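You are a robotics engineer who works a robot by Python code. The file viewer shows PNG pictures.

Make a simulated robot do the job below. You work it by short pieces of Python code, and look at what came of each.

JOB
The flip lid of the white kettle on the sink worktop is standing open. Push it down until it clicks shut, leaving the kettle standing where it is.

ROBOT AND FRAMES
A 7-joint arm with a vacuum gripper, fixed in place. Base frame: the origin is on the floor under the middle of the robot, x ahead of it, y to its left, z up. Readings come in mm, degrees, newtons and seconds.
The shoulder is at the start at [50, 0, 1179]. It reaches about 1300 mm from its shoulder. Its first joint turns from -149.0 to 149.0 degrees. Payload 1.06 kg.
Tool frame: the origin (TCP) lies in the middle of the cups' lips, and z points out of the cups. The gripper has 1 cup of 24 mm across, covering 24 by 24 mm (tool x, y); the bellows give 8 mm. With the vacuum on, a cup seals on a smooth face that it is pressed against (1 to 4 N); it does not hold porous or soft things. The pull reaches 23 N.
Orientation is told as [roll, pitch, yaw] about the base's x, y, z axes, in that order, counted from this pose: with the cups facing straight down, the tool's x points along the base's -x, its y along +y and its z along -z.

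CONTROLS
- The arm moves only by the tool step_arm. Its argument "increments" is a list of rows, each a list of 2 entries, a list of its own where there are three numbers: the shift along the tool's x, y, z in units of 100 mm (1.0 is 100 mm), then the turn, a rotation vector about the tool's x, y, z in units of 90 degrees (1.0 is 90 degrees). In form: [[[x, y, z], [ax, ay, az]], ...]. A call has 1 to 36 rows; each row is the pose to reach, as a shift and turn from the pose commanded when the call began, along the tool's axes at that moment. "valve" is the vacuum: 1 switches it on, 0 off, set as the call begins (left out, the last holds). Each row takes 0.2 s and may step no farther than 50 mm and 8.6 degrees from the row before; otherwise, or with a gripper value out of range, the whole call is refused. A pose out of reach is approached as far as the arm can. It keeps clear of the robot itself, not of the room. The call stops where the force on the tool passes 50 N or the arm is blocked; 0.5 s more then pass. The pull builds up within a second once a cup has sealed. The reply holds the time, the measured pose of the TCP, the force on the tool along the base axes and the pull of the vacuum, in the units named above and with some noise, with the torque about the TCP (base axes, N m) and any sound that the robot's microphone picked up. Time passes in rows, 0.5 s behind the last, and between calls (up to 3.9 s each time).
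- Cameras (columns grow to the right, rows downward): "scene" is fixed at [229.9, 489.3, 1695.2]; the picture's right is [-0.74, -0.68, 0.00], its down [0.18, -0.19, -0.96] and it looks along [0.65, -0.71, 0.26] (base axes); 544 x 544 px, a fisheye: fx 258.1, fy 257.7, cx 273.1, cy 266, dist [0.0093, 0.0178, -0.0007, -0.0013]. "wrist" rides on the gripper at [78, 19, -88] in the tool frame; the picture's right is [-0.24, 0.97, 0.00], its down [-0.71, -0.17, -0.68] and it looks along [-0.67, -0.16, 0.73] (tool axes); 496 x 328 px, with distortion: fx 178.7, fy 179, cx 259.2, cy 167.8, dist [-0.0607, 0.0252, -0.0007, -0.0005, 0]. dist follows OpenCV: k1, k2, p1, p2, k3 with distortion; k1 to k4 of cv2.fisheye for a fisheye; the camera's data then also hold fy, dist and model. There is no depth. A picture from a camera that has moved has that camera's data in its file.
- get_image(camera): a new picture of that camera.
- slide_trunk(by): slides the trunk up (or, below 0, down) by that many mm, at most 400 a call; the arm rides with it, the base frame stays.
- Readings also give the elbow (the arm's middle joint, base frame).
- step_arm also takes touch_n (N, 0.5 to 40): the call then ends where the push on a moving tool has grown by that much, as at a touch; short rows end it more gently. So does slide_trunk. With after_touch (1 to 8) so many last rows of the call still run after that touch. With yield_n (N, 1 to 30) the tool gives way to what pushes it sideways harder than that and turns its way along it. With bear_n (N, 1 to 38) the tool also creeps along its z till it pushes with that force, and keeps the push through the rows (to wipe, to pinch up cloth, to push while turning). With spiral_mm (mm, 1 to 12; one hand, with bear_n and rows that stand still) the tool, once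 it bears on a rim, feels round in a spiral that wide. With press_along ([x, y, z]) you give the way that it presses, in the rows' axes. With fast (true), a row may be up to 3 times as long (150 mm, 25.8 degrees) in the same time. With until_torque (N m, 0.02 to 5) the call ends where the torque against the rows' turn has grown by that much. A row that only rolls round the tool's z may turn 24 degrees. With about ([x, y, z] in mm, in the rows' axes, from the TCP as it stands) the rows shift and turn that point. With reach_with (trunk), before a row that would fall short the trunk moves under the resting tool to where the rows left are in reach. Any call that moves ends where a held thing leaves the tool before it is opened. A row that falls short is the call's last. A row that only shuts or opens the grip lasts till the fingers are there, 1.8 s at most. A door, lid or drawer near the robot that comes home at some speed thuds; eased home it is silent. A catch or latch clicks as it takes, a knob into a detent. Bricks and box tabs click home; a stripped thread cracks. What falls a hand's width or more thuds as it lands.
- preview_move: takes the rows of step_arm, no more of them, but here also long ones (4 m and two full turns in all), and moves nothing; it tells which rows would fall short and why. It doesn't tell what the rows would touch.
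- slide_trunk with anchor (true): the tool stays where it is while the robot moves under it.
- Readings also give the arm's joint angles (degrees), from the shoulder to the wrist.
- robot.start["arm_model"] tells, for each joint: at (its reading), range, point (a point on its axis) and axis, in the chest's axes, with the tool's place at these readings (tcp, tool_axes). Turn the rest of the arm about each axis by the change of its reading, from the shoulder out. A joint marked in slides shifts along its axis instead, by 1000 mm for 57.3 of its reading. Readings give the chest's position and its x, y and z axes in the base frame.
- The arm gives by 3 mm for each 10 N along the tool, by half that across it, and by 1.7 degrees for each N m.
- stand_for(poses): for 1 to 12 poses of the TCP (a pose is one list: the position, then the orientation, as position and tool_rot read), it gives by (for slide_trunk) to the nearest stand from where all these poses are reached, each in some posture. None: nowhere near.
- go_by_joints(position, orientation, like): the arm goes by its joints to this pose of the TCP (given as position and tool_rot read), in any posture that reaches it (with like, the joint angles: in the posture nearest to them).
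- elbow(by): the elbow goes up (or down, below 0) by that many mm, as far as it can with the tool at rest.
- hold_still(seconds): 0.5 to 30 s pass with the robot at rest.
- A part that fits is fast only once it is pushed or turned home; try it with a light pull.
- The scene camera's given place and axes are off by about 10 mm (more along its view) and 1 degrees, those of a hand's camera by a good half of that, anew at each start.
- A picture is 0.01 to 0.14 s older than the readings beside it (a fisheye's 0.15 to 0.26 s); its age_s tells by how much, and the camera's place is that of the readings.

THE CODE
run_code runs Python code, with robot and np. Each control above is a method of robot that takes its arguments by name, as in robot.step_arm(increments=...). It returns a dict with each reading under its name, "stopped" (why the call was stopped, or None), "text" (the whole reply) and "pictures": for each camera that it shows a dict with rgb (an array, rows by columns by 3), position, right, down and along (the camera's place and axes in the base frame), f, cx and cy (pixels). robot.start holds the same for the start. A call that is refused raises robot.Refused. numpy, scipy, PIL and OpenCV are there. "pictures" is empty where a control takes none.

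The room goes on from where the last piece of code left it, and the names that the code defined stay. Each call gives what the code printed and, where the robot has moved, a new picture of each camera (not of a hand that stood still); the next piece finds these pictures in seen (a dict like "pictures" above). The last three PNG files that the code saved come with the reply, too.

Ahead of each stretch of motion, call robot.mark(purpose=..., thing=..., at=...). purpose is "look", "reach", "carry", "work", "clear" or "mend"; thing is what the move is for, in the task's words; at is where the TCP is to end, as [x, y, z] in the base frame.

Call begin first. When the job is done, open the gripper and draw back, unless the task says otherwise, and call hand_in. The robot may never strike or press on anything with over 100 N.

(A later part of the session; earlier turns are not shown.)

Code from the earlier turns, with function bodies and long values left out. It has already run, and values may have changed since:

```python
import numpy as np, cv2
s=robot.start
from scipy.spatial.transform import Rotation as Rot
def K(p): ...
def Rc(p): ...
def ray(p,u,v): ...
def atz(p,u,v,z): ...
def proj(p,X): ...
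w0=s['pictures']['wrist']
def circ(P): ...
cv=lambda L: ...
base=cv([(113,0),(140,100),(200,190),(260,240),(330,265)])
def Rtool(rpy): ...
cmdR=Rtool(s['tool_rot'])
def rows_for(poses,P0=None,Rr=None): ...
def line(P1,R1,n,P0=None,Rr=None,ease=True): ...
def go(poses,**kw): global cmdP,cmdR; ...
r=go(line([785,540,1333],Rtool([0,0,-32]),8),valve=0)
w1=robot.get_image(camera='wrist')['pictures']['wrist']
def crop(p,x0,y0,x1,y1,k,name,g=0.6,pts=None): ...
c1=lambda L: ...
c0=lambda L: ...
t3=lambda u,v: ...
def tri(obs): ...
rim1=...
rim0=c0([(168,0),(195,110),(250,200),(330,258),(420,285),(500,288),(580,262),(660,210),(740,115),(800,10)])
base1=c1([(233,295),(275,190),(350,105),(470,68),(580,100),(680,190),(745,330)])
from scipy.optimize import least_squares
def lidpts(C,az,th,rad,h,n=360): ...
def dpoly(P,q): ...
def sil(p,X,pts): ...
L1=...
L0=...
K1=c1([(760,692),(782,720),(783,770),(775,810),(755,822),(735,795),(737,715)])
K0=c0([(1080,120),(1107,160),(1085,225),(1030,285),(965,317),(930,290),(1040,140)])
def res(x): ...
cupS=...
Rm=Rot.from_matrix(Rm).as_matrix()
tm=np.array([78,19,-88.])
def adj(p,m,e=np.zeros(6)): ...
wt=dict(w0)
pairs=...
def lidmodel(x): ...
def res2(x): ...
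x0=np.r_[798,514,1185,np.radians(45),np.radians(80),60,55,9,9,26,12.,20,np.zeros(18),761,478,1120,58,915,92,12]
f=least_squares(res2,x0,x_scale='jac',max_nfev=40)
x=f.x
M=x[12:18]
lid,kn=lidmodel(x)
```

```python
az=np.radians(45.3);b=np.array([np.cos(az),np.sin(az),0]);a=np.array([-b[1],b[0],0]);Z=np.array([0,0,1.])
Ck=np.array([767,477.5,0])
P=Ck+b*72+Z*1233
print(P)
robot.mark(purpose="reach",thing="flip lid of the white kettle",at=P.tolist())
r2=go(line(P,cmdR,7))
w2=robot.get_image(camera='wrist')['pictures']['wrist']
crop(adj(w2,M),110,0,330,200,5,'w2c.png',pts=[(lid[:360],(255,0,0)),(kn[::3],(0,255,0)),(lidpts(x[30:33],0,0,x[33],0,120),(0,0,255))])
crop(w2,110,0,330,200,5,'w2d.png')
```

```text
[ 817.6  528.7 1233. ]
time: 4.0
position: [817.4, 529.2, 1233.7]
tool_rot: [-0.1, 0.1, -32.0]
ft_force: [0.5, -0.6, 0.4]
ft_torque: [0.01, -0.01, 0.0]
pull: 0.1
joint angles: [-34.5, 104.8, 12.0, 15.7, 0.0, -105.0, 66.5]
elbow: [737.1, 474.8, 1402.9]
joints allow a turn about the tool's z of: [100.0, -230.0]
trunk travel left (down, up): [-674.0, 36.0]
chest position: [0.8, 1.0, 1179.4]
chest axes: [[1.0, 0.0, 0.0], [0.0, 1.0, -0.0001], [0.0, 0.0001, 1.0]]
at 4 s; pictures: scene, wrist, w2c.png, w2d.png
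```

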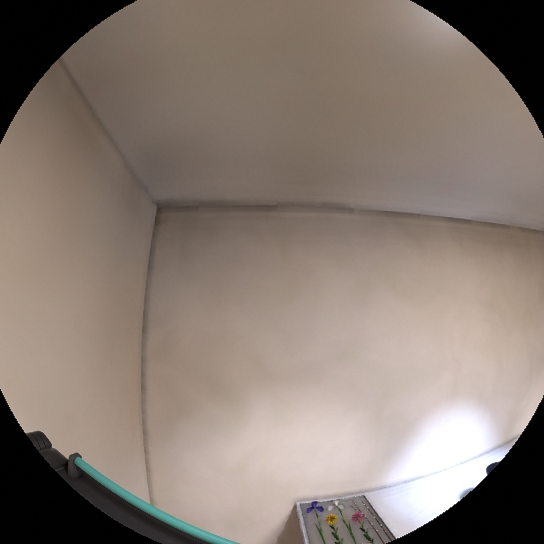

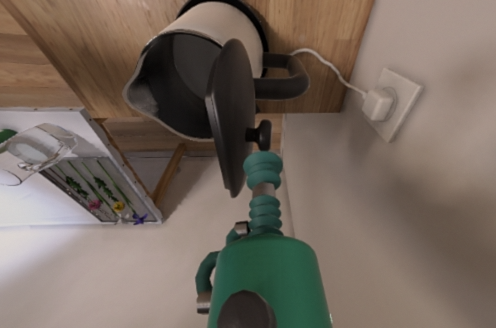

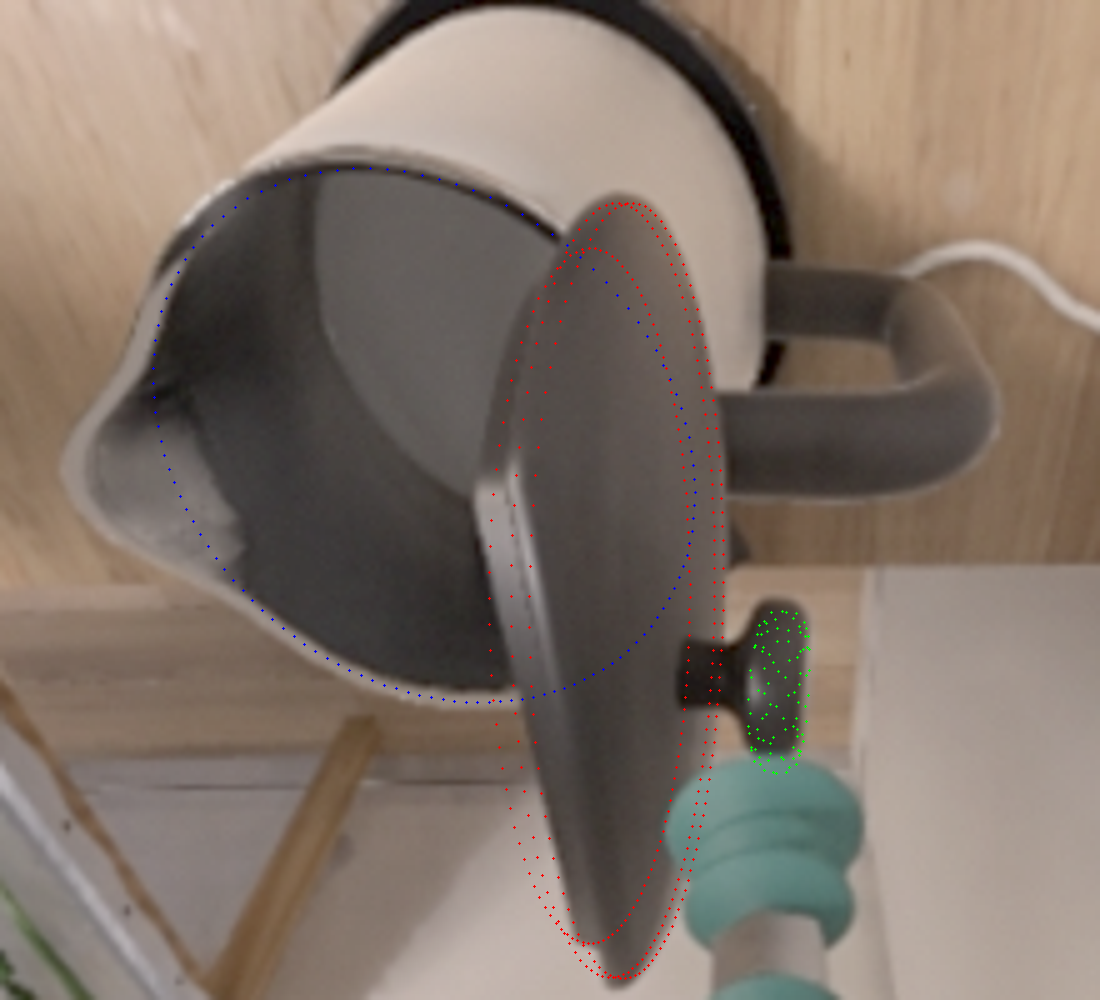

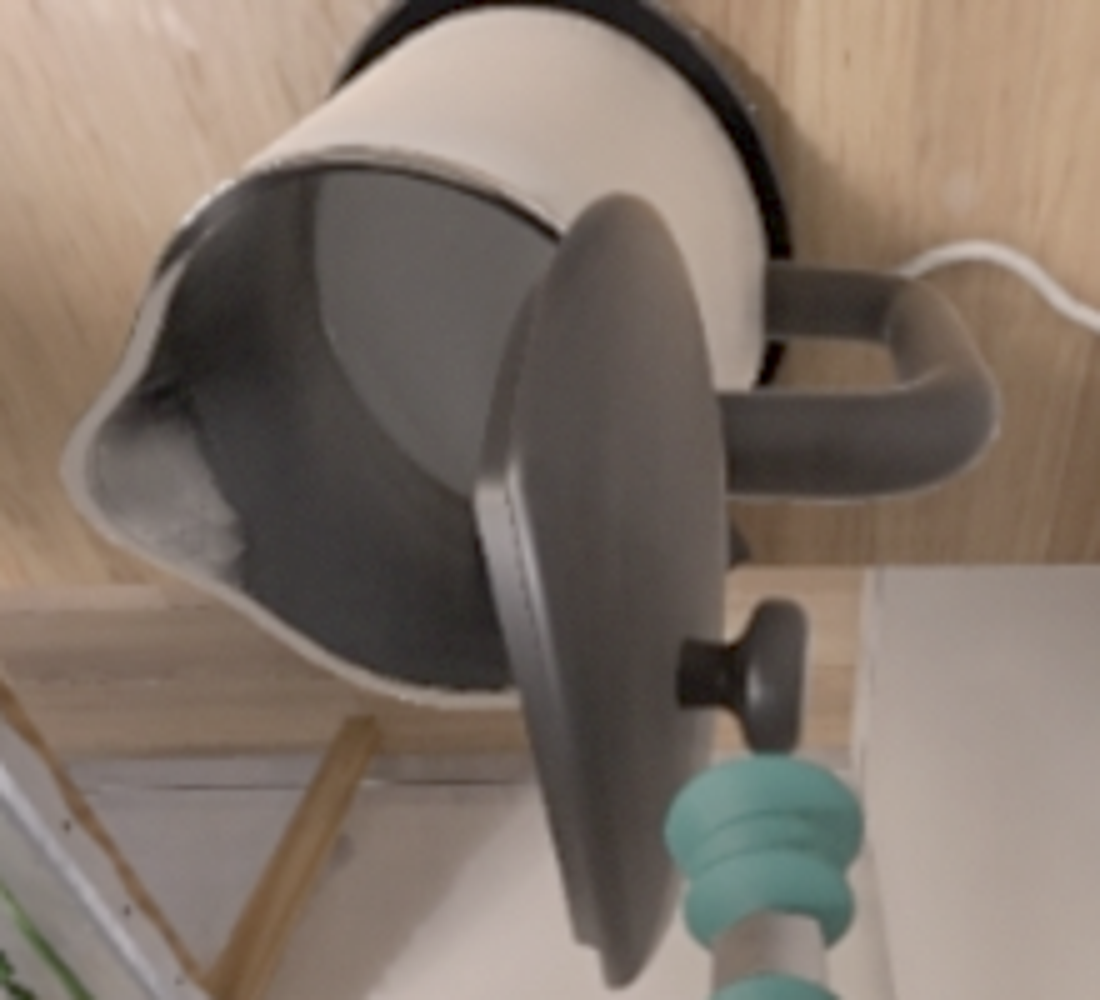

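```python
c2=lambda L:[((u+.5)/5-.5+110,(v+.5)/5-.5) for u,v in L]
L2=c2([(622,191),(585,210),(560,243),(520,310),(495,395),(478,470),(475,505),(495,600),(520,695),(550,820),(575,935),(622,988),(650,955),(715,730),(727,560),(718,400),(695,275),(665,215)])
K2=c2([(780,598),(800,607),(807,635),(805,690),(799,740),(756,610)])
rim2=c2([(240,182),(290,164),(360,158),(430,170),(500,196),(550,228),(510,699),(450,699),(380,684),(320,657),(270,620)])
def clip(X,C,e,cut):
    d=(X-C)@e; return X-np.outer(np.maximum(d-cut,0),e)
def lidmodel3(x,cut):
    C=x[:3];az,th,R,Ri,hi,hd,hk,rk,ok=x[3:12]
    b=np.array([np.cos(az),np.sin(az),0]);e=-b*np.cos(th)+Z*np.sin(th)
    lid,kn=lidmodel(x)
    return clip(lid,C,e,cut),kn
trip=[(t3(990,318),t3(993,320),(341,112.5)),(t3(1238,284),t3(1142,256),(424,86.5)),(t3(1119,385),t3(1088,378),(389.5,142.5))]
def res3(x):
    m=x[12:18];e0=x[18:24];e1=x[24:30];cx,cy,rz,rr,bz,br=x[30:36];cut=x[37];e2=x[38:44]
    a0=adj(w0,m,e0);a1=adj(w1,m,e1);a2=adj(w2,m,e2)
    lid,kn=lidmodel3(x,cut)
    rimX=lidpts(np.array([cx,cy,rz]),0,0,rr,0,120);bX=lidpts(np.array([cx,cy,bz]),0,0,br,0,120)
    out=[sil(a1,lid,L1),sil(a0,lid,L0),sil(a2,lid,L2),sil(a1,kn,K1),sil(a0,kn,K0),sil(a2,kn,K2),sil(a0,rimX,rim0),sil(a1,rimX,rim1),sil(a2,rimX,rim2),sil(a0,bX,base),sil(a1,bX,base1),
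         sil(adj(wt,m),lidpts(np.zeros(3),0,0,x[36],0,120),cupS)]
    for p0,p1 in pairs: out.append(np.ravel(tri([(a0,p0),(a1,p1)])[1]))
    out=np.concatenate(out)/0.4
    sg=np.array([.7]*3+[.12]*3)
    return np.r_[out,m/np.array([4,4,6,.6,.6,.6]),e0/sg,e1/sg,e2/sg,(x[36]-12.2)/.3]
f3=least_squares(res3,np.r_[x,48,np.zeros(6)],x_scale='jac',max_nfev=40)
y=f3.x
print(y[:12],np.degrees(y[3:5]));print(y[12:18],y[18:30],y[30:]);print(np.sqrt(np.mean(f3.fun**2)))
M=y[12:18]
lid,kn=lidmodel3(y,y[37])
print('lid top',lid[:,2].max(),'knob top',kn[:,2].max())
crop(adj(w2,M,y[38:44]),110,0,330,200,5,'w2c.png',pts=[(lid[:360],(255,0,0)),(kn[::3],(0,255,0)),(lidpts(y[30:33],0,0,y[33],0,120),(0,0,255))])
crop(adj(w0,M,y[18:24]),230,0,400,85,7,'w0c.png',pts=[(lid[:360],(255,0,0)),(kn[::3],(0,255,0))])
```

```text
[ 806.2  515.4 1185.4    0.8    1.4   58.2   51.8    8.3    7.1   21.
   12.4   13.6] [45.4 80.8]
[-3.2 -2.2  9.  -0.7  0.5  0.5] [ 0.4 -0.1 -0.3  0.1 -0.   0.2 -0.1  0.  -0.5 -0.1  0.1 -0.1] [ 768.2  476.6 1121.6   56.9  940.3   87.5   12.2   36.9   -0.1    0.3
    0.9   -0.1    0.    -0. ]
1.0246814514018454
lid top 1222.3204997655828 knob top 1214.3125519081252
at 4 s; pictures: w2c.png, w0c.png
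```

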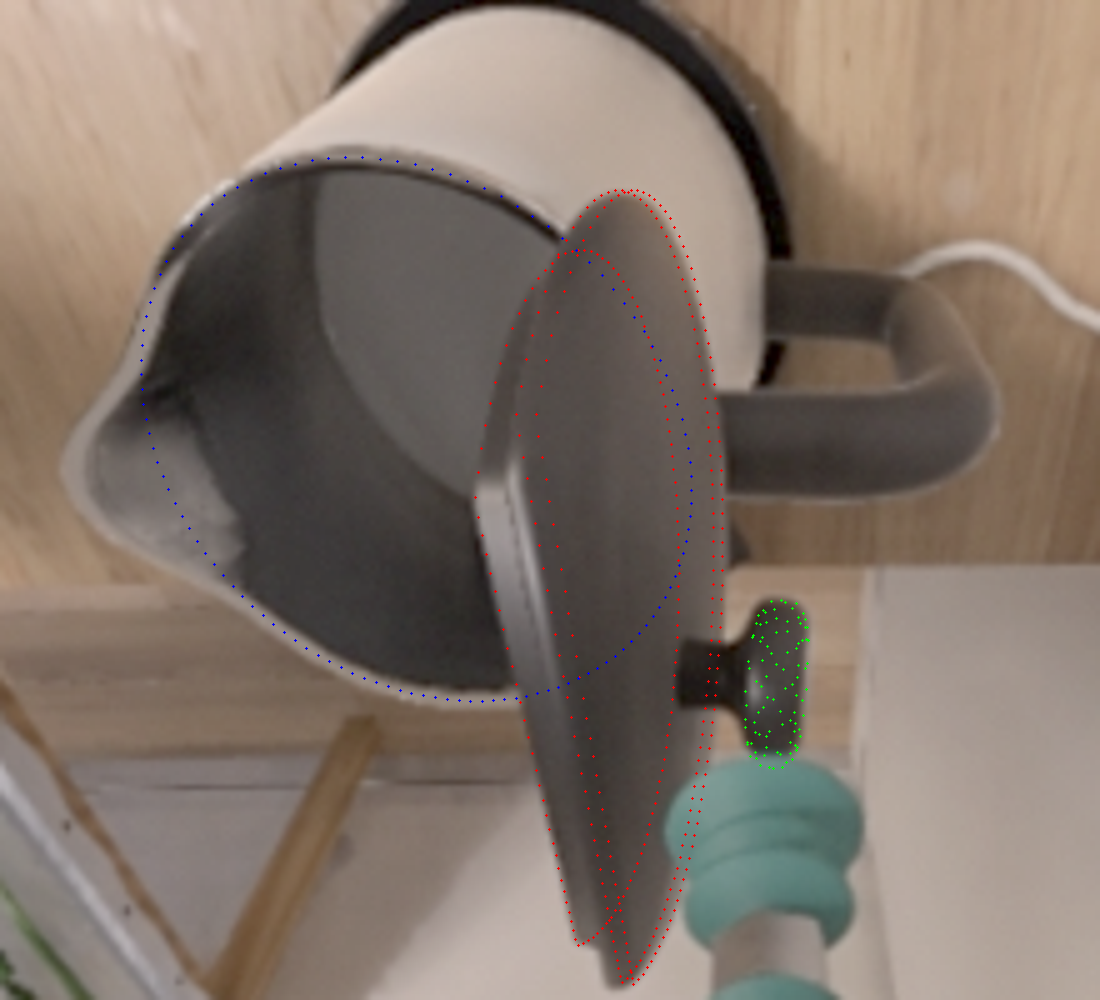

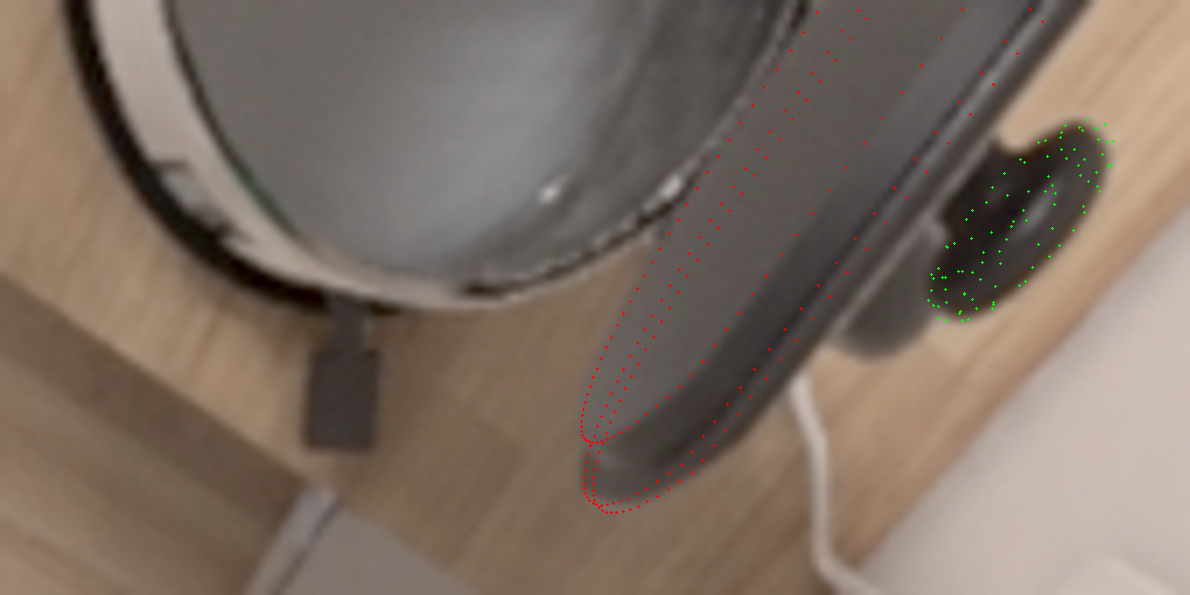

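```python
Ck=np.array([768.2,476.6,0]);LAT=-32
def W(u,l,z): return Ck+b*u+a*l+Z*z
def arc(th,s0=88,h0=5):
    t=np.radians(th);return W(63-s0*np.cos(t)+h0*np.sin(t)+12,LAT,1123+s0*np.sin(t)+h0*np.cos(t))
Pp=W(70,LAT,1211)
robot.mark(purpose="reach",thing="flip lid of the white kettle",at=Pp.tolist())
r3=go([(p,cmdR) for p in (W(72,-8,1232),W(72,-22,1227),W(72,-30,1218),Pp)])
w3=r3['pictures'].get('wrist')
if r3['stopped'] is None and np.linalg.norm(r3['ft_force'])<2:
    robot.mark(purpose="work",thing="flip lid of the white kettle",at=arc(35).tolist())
    r4=go([(arc(t),cmdR) for t in np.linspace(80,35,16)],touch_n=3.5)
w4=robot.get_image(camera='wrist')['pictures']['wrist']
if w3: crop(w3,130,0,350,200,4,'w3c.png')
crop(w4,150,0,370,200,5,'w4c.png')
```

```text
time: 5.2
position: [840.0, 502.7, 1210.8]
tool_rot: [-0.1, 0.2, -32.0]
ft_force: [-0.2, 0.5, 1.0]
ft_torque: [0.03, 0.0, -0.01]
pull: 0.1
joint angles: [-32.5, 103.5, 12.0, 15.7, 0.0, -103.6, 64.5]
elbow: [757.9, 450.1, 1379.5]
joints allow a turn about the tool's z of: [100.0, -230.0]
trunk travel left (down, up): [-674.0, 36.0]
chest position: [0.8, 1.0, 1179.4]
chest axes: [[1.0, 0.0, 0.0], [0.0, 1.0, -0.0001], [0.0, 0.0001, 1.0]]
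time: 8.8
position: [795.4, 459.0, 1177.6]
tool_rot: [-0.1, 0.1, -32.0]
ft_force: [0.3, 0.2, 0.6]
ft_torque: [0.01, 0.0, -0.02]
pull: 0.1
joint angles: [-31.6, 102.4, 10.1, 13.7, 0.0, -102.4, 63.6]
elbow: [712.0, 405.5, 1350.8]
joints allow a turn about the tool's z of: [100.0, -230.0]
trunk travel left (down, up): [-674.0, 36.0]
chest position: [0.9, 1.0, 1179.4]
chest axes: [[1.0, 0.0, 0.0], [0.0, 1.0, -0.0001], [0.0, 0.0001, 1.0]]
heard: click
at 9 s; pictures: scene, wrist, w4c.png
```

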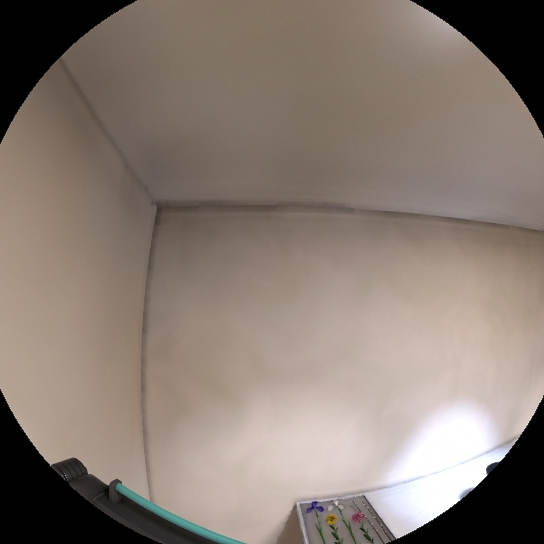

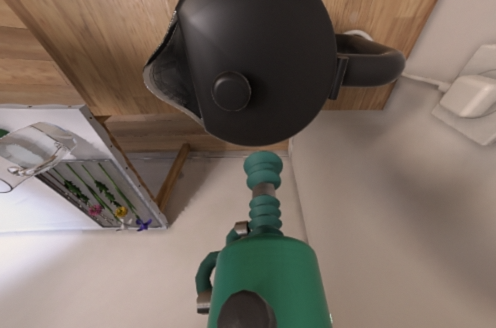

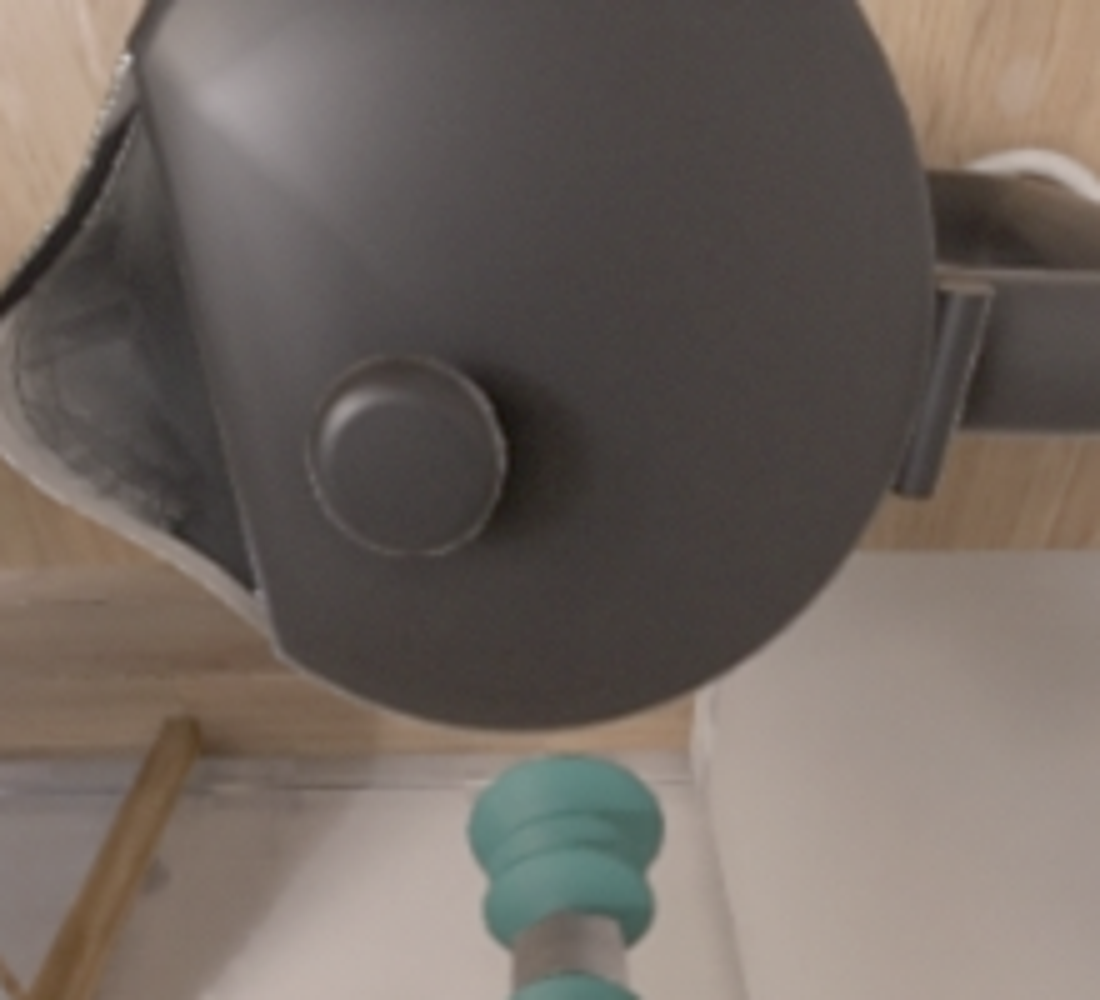

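```python
c4=lambda L:[((u+.5)/5-.5+150,(v+.5)/5-.5) for u,v in L]
L4=c4([(857,3),(900,90),(928,190),(936,280),(925,390),(890,490),(850,560),(780,640),(700,690),(620,720),(530,731),(440,722),(360,697),(285,655),(255,560),(225,440),(195,310),(165,185),(140,80),(168,5)])
K4=c4([(405,355),(470,378),(508,455),(485,525),(415,557),(340,525),(308,455),(335,385)])
a4=adj(w4,M)
def mod4(q):
    yy=y.copy();yy[:3]=q[:3];yy[3]=np.radians(q[3]);yy[4]=np.radians(q[4]);return lidmodel3(yy,q[5])
def res4(q):
    l,k=mod4(q);return np.r_[sil(a4,l,L4),sil(a4,k,K4)]
f4=least_squares(res4,[768,477,1125,45,1,37.],x_scale='jac')
print(f4.x,f4.fun)
l,k=mod4(f4.x)
a2=adj(w2,M,y[38:44]);a1=adj(w1,M,y[24:30])
print('spout',tri([(a1,c1([(78,603)])[0]),(a2,c2([(62,470)])[0]),(a4,(143.5,79))]))
crop(a4,130,0,370,160,5,'w4c.png',pts=[(l[:240],(255,0,0)),(k[::3],(0,255,0)),(lidpts(y[30:33],0,0,y[33],0,120),(0,0,255))])
crop(w4,135,0,235,150,8,'w4d.png')
print(atz(a4,*c4([(965,292)])[0],1123),atz(a4,*c4([(915,495)])[0],1123),W(63,0,1123))
```

```text
[ 768.1  476.5 1122.5   44.8   -0.2   42.9] [-0.1  0.1  0.2  0.2  0.   0.2 -0.  -0.6 -0.1 -0.1  0.1  0.  -0.3 -0.7
  0.   0.4  0.5 -0.1 -0.6  0.7 -0.6 -1.  -0.2  0.1 -0.  -0.4 -0.8 -0.1]
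spout (array([ 708.8,  419.3, 1116.6]), [array([-0.2, -1. ]), array([0.3, 1.3]), array([0.2, 0.1])])
[ 800.3  529.3 1123. ] [ 820.4  510.  1123. ] [ 812.5  521.4 1123. ]
at 9 s; pictures: w4c.png, w4d.png
```

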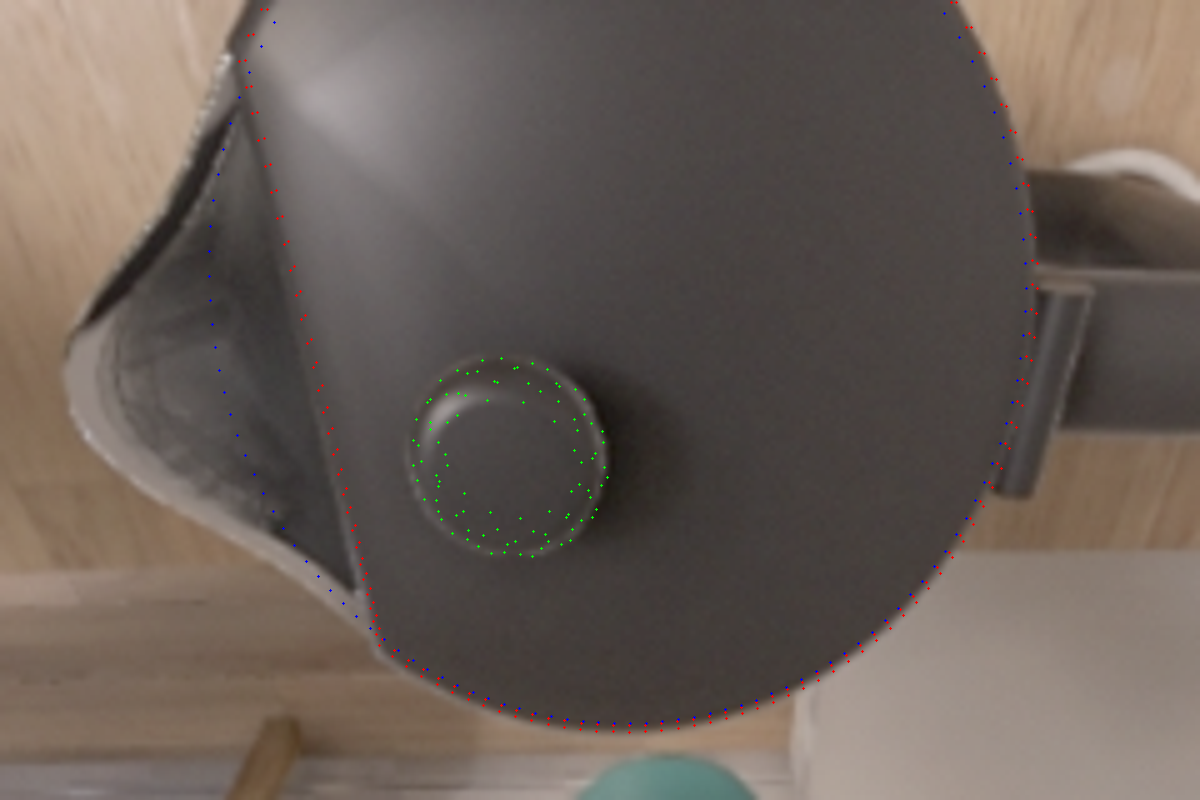

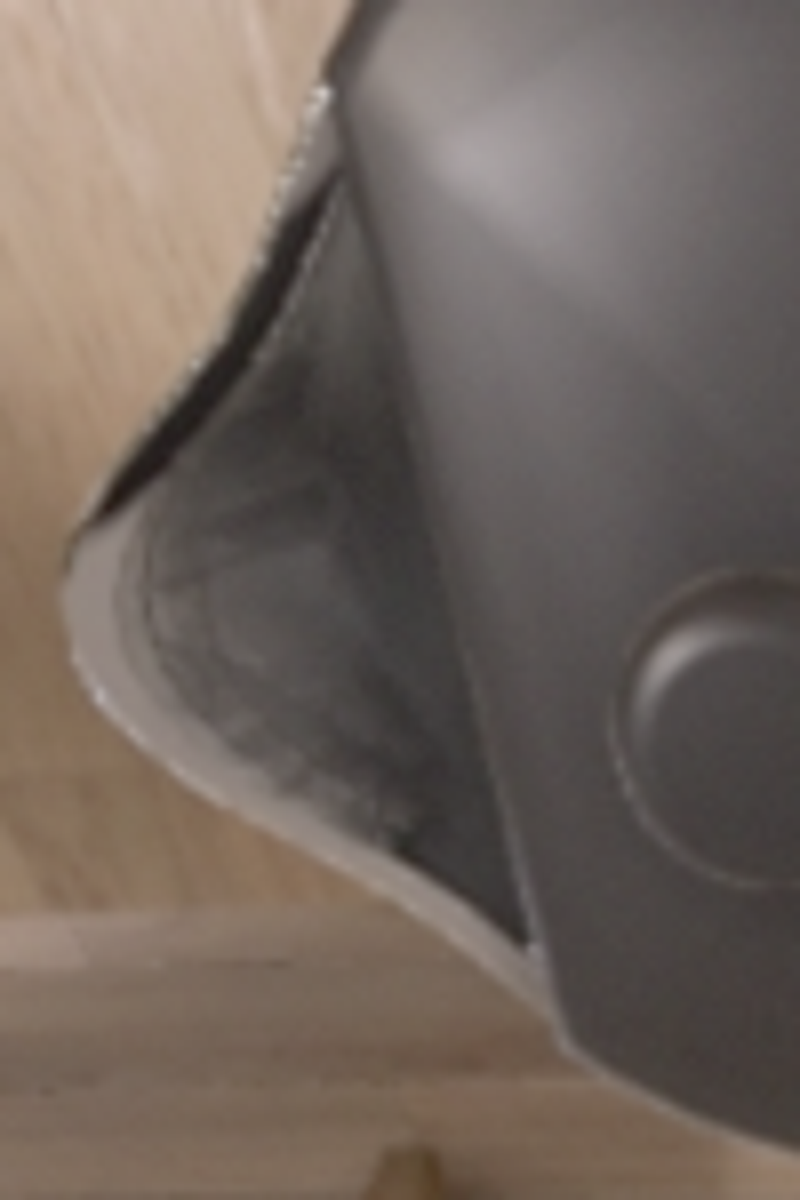

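```python
robot.mark(purpose="work",thing="flip lid of the white kettle",at=W(-12,LAT,1124).tolist())
ps=[arc(t) for t in np.linspace(32,6,9)]+[W(-12,LAT,z) for z in (1133.5,1131,1129,1127.5,1126,1124.5,1123,1121.5,1120,1118.5,1117)]
r5=go([(p,cmdR) for p in ps],touch_n=7)
print(r5['stopped'])
g=robot.get_image(camera='wrist');w5=g['pictures']['wrist']
a5=adj(w5,M)
crop(a5,100,0,400,230,4,'w5c.png',pts=[(l[:240],(255,0,0)),(k[::3],(0,255,0))])
```

```text
time: 13.6
position: [782.5, 443.7, 1122.9]
tool_rot: [0.0, 0.2, -32.0]
ft_force: [1.6, -1.1, 4.3]
ft_torque: [0.04, 0.05, 0.01]
pull: 0.1
joint angles: [-31.2, 99.1, 9.3, 12.9, 0.1, -99.2, 63.3]
elbow: [697.8, 394.6, 1301.5]
joints allow a turn about the tool's z of: [100.0, -230.0]
trunk travel left (down, up): [-674.0, 36.0]
chest position: [0.6, 0.6, 1179.4]
chest axes: [[1.0, 0.0001, 0.0002], [-0.0001, 1.0, 0.0003], [-0.0002, -0.0003, 1.0]]
stopped in row 20: the force on the tool changed by as much as was asked; the commanded pose now lies on the row's line, as far along as the tool got
stopped in row 20: the force on the tool changed by as much as was asked; the commanded pose now lies on the row's line, as far along as the tool got
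at 14 s; pictures: scene, wrist, w5c.png
```

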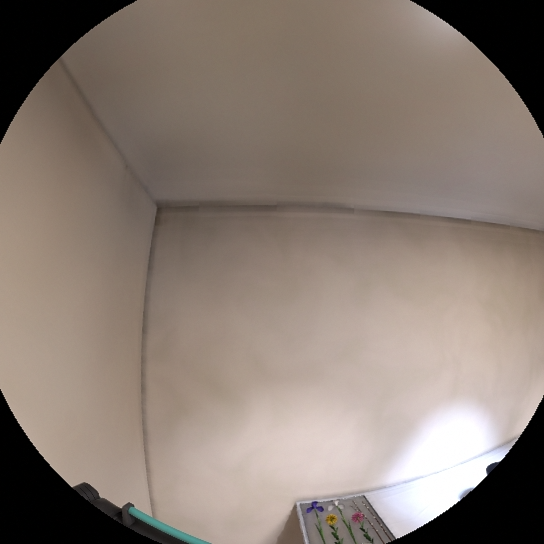

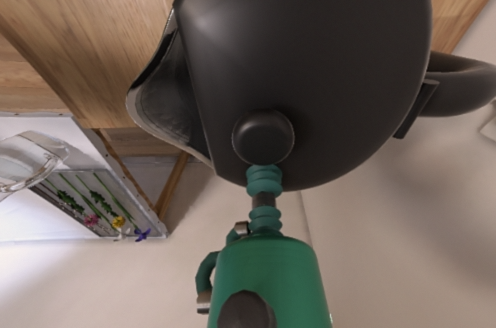

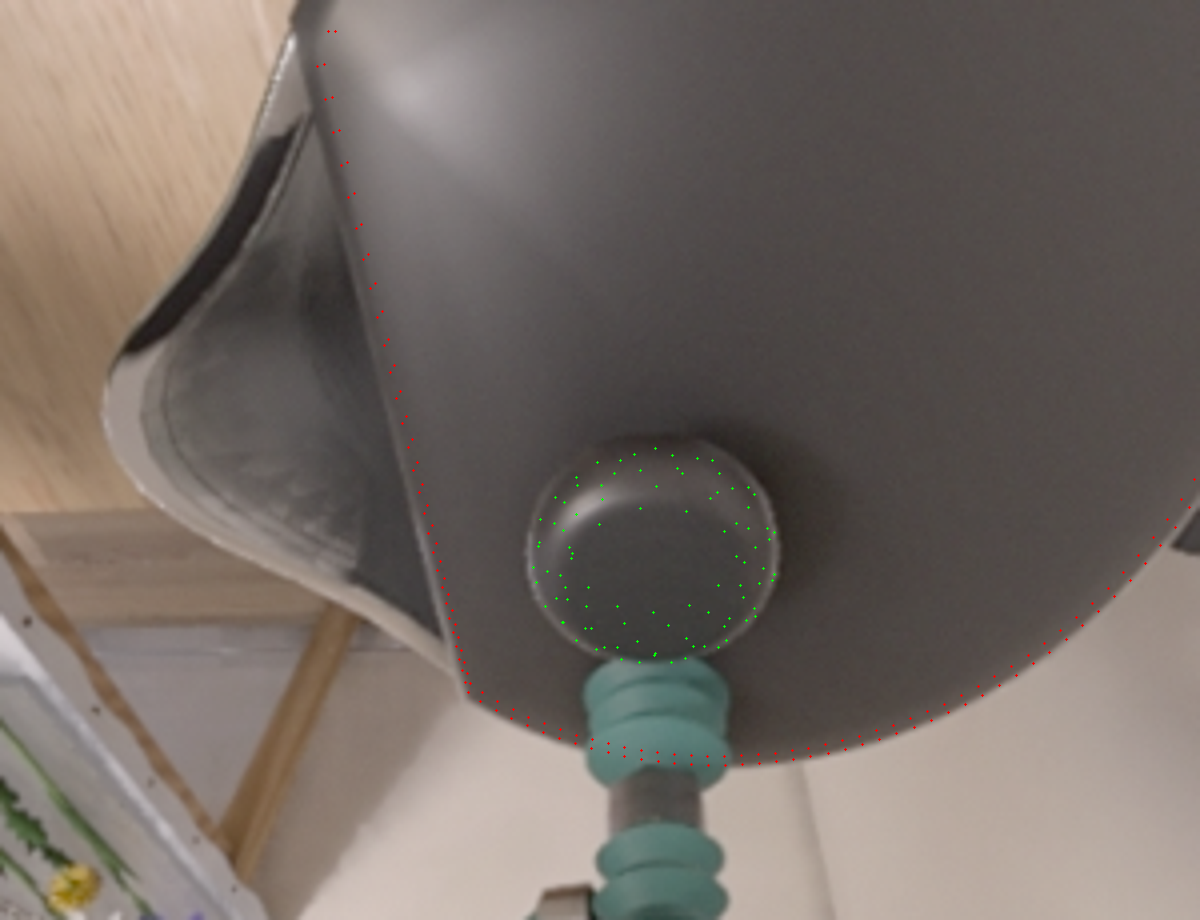

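```python
Pe=W(-12,10,1290)
robot.mark(purpose="clear",thing="flip lid of the white kettle",at=Pe.tolist())
ps=[W(-12.5,-33,1132),W(-12,-33,1152),W(-12,-30,1182),W(-12,-20,1215),W(-12,-8,1245),W(-12,2,1270),W(-12,8,1285),Pe]
r6=go([(p,cmdR) for p in ps],valve=0)
w6=robot.get_image(camera='wrist')['pictures']['wrist'];a6=adj(w6,M)
crop(a6,170,0,370,140,6,'w6c.png',pts=[(l[:240],(255,0,0)),(k[::3],(0,255,0)),(np.array([[708.8,419.3,1116.6]]),(0,0,255))])
```

```text
time: 15.4
position: [751.2, 477.1, 1288.4]
tool_rot: [-0.1, 0.1, -32.0]
ft_force: [0.8, 0.0, -0.5]
ft_torque: [-0.01, -0.04, -0.03]
pull: 0.0
joint angles: [-34.2, 109.6, 10.4, 13.8, 0.0, -109.7, 66.2]
elbow: [674.1, 421.0, 1448.1]
joints allow a turn about the tool's z of: [100.0, -230.0]
trunk travel left (down, up): [-674.0, 36.0]
chest position: [0.6, 1.0, 1179.4]
chest axes: [[1.0, -0.0001, 0.0001], [0.0001, 1.0, -0.0001], [-0.0001, 0.0001, 1.0]]
at 15 s; pictures: scene, wrist, w6c.png
```

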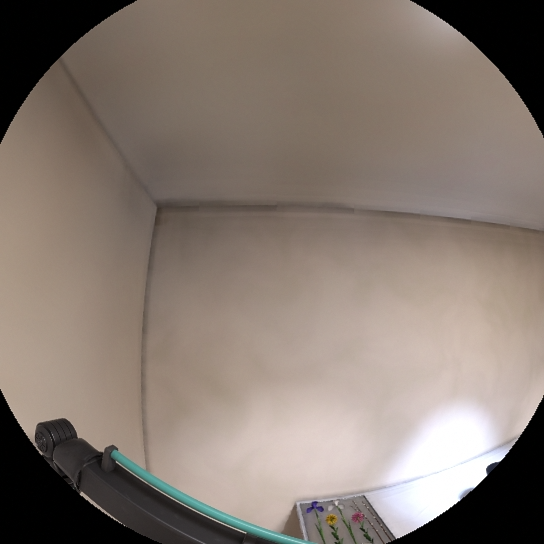

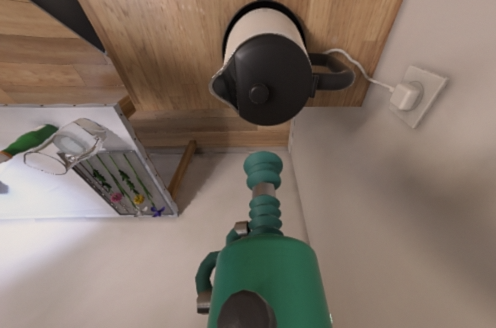

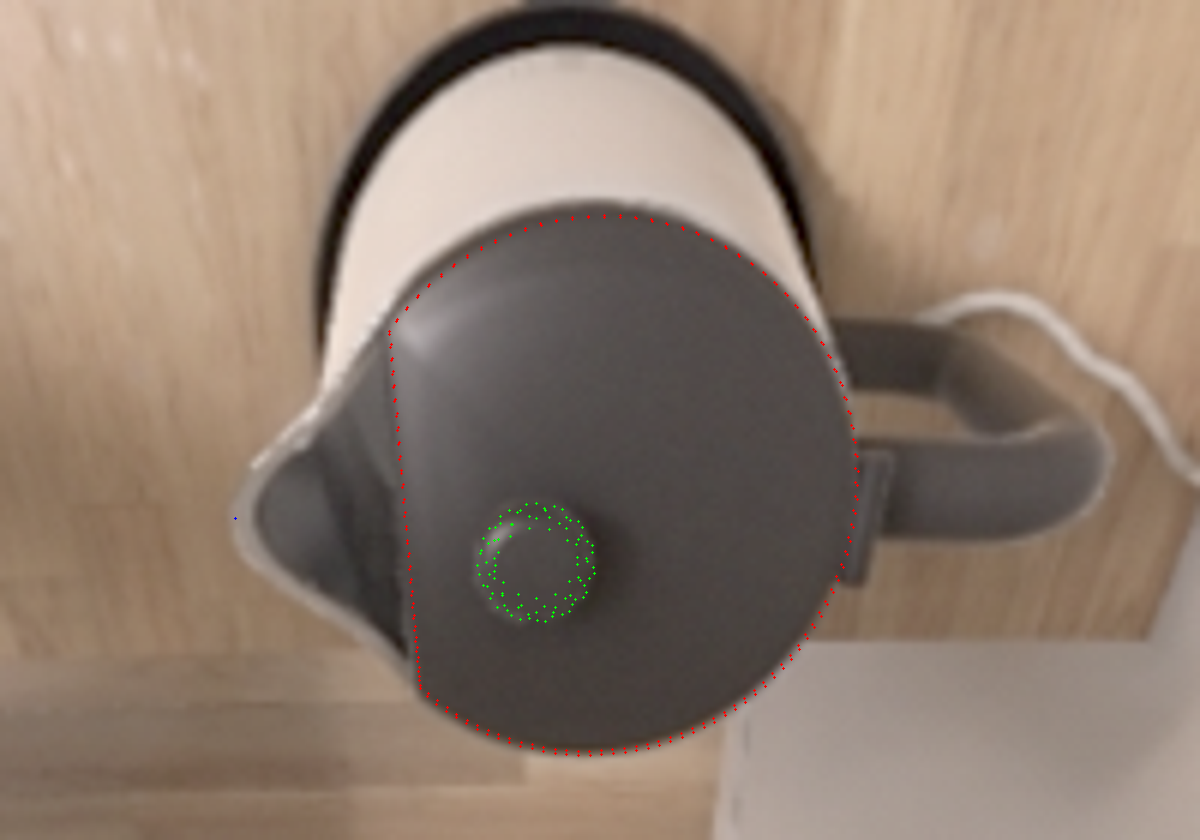

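Request:
hand_in()

```text
Handed in.
```

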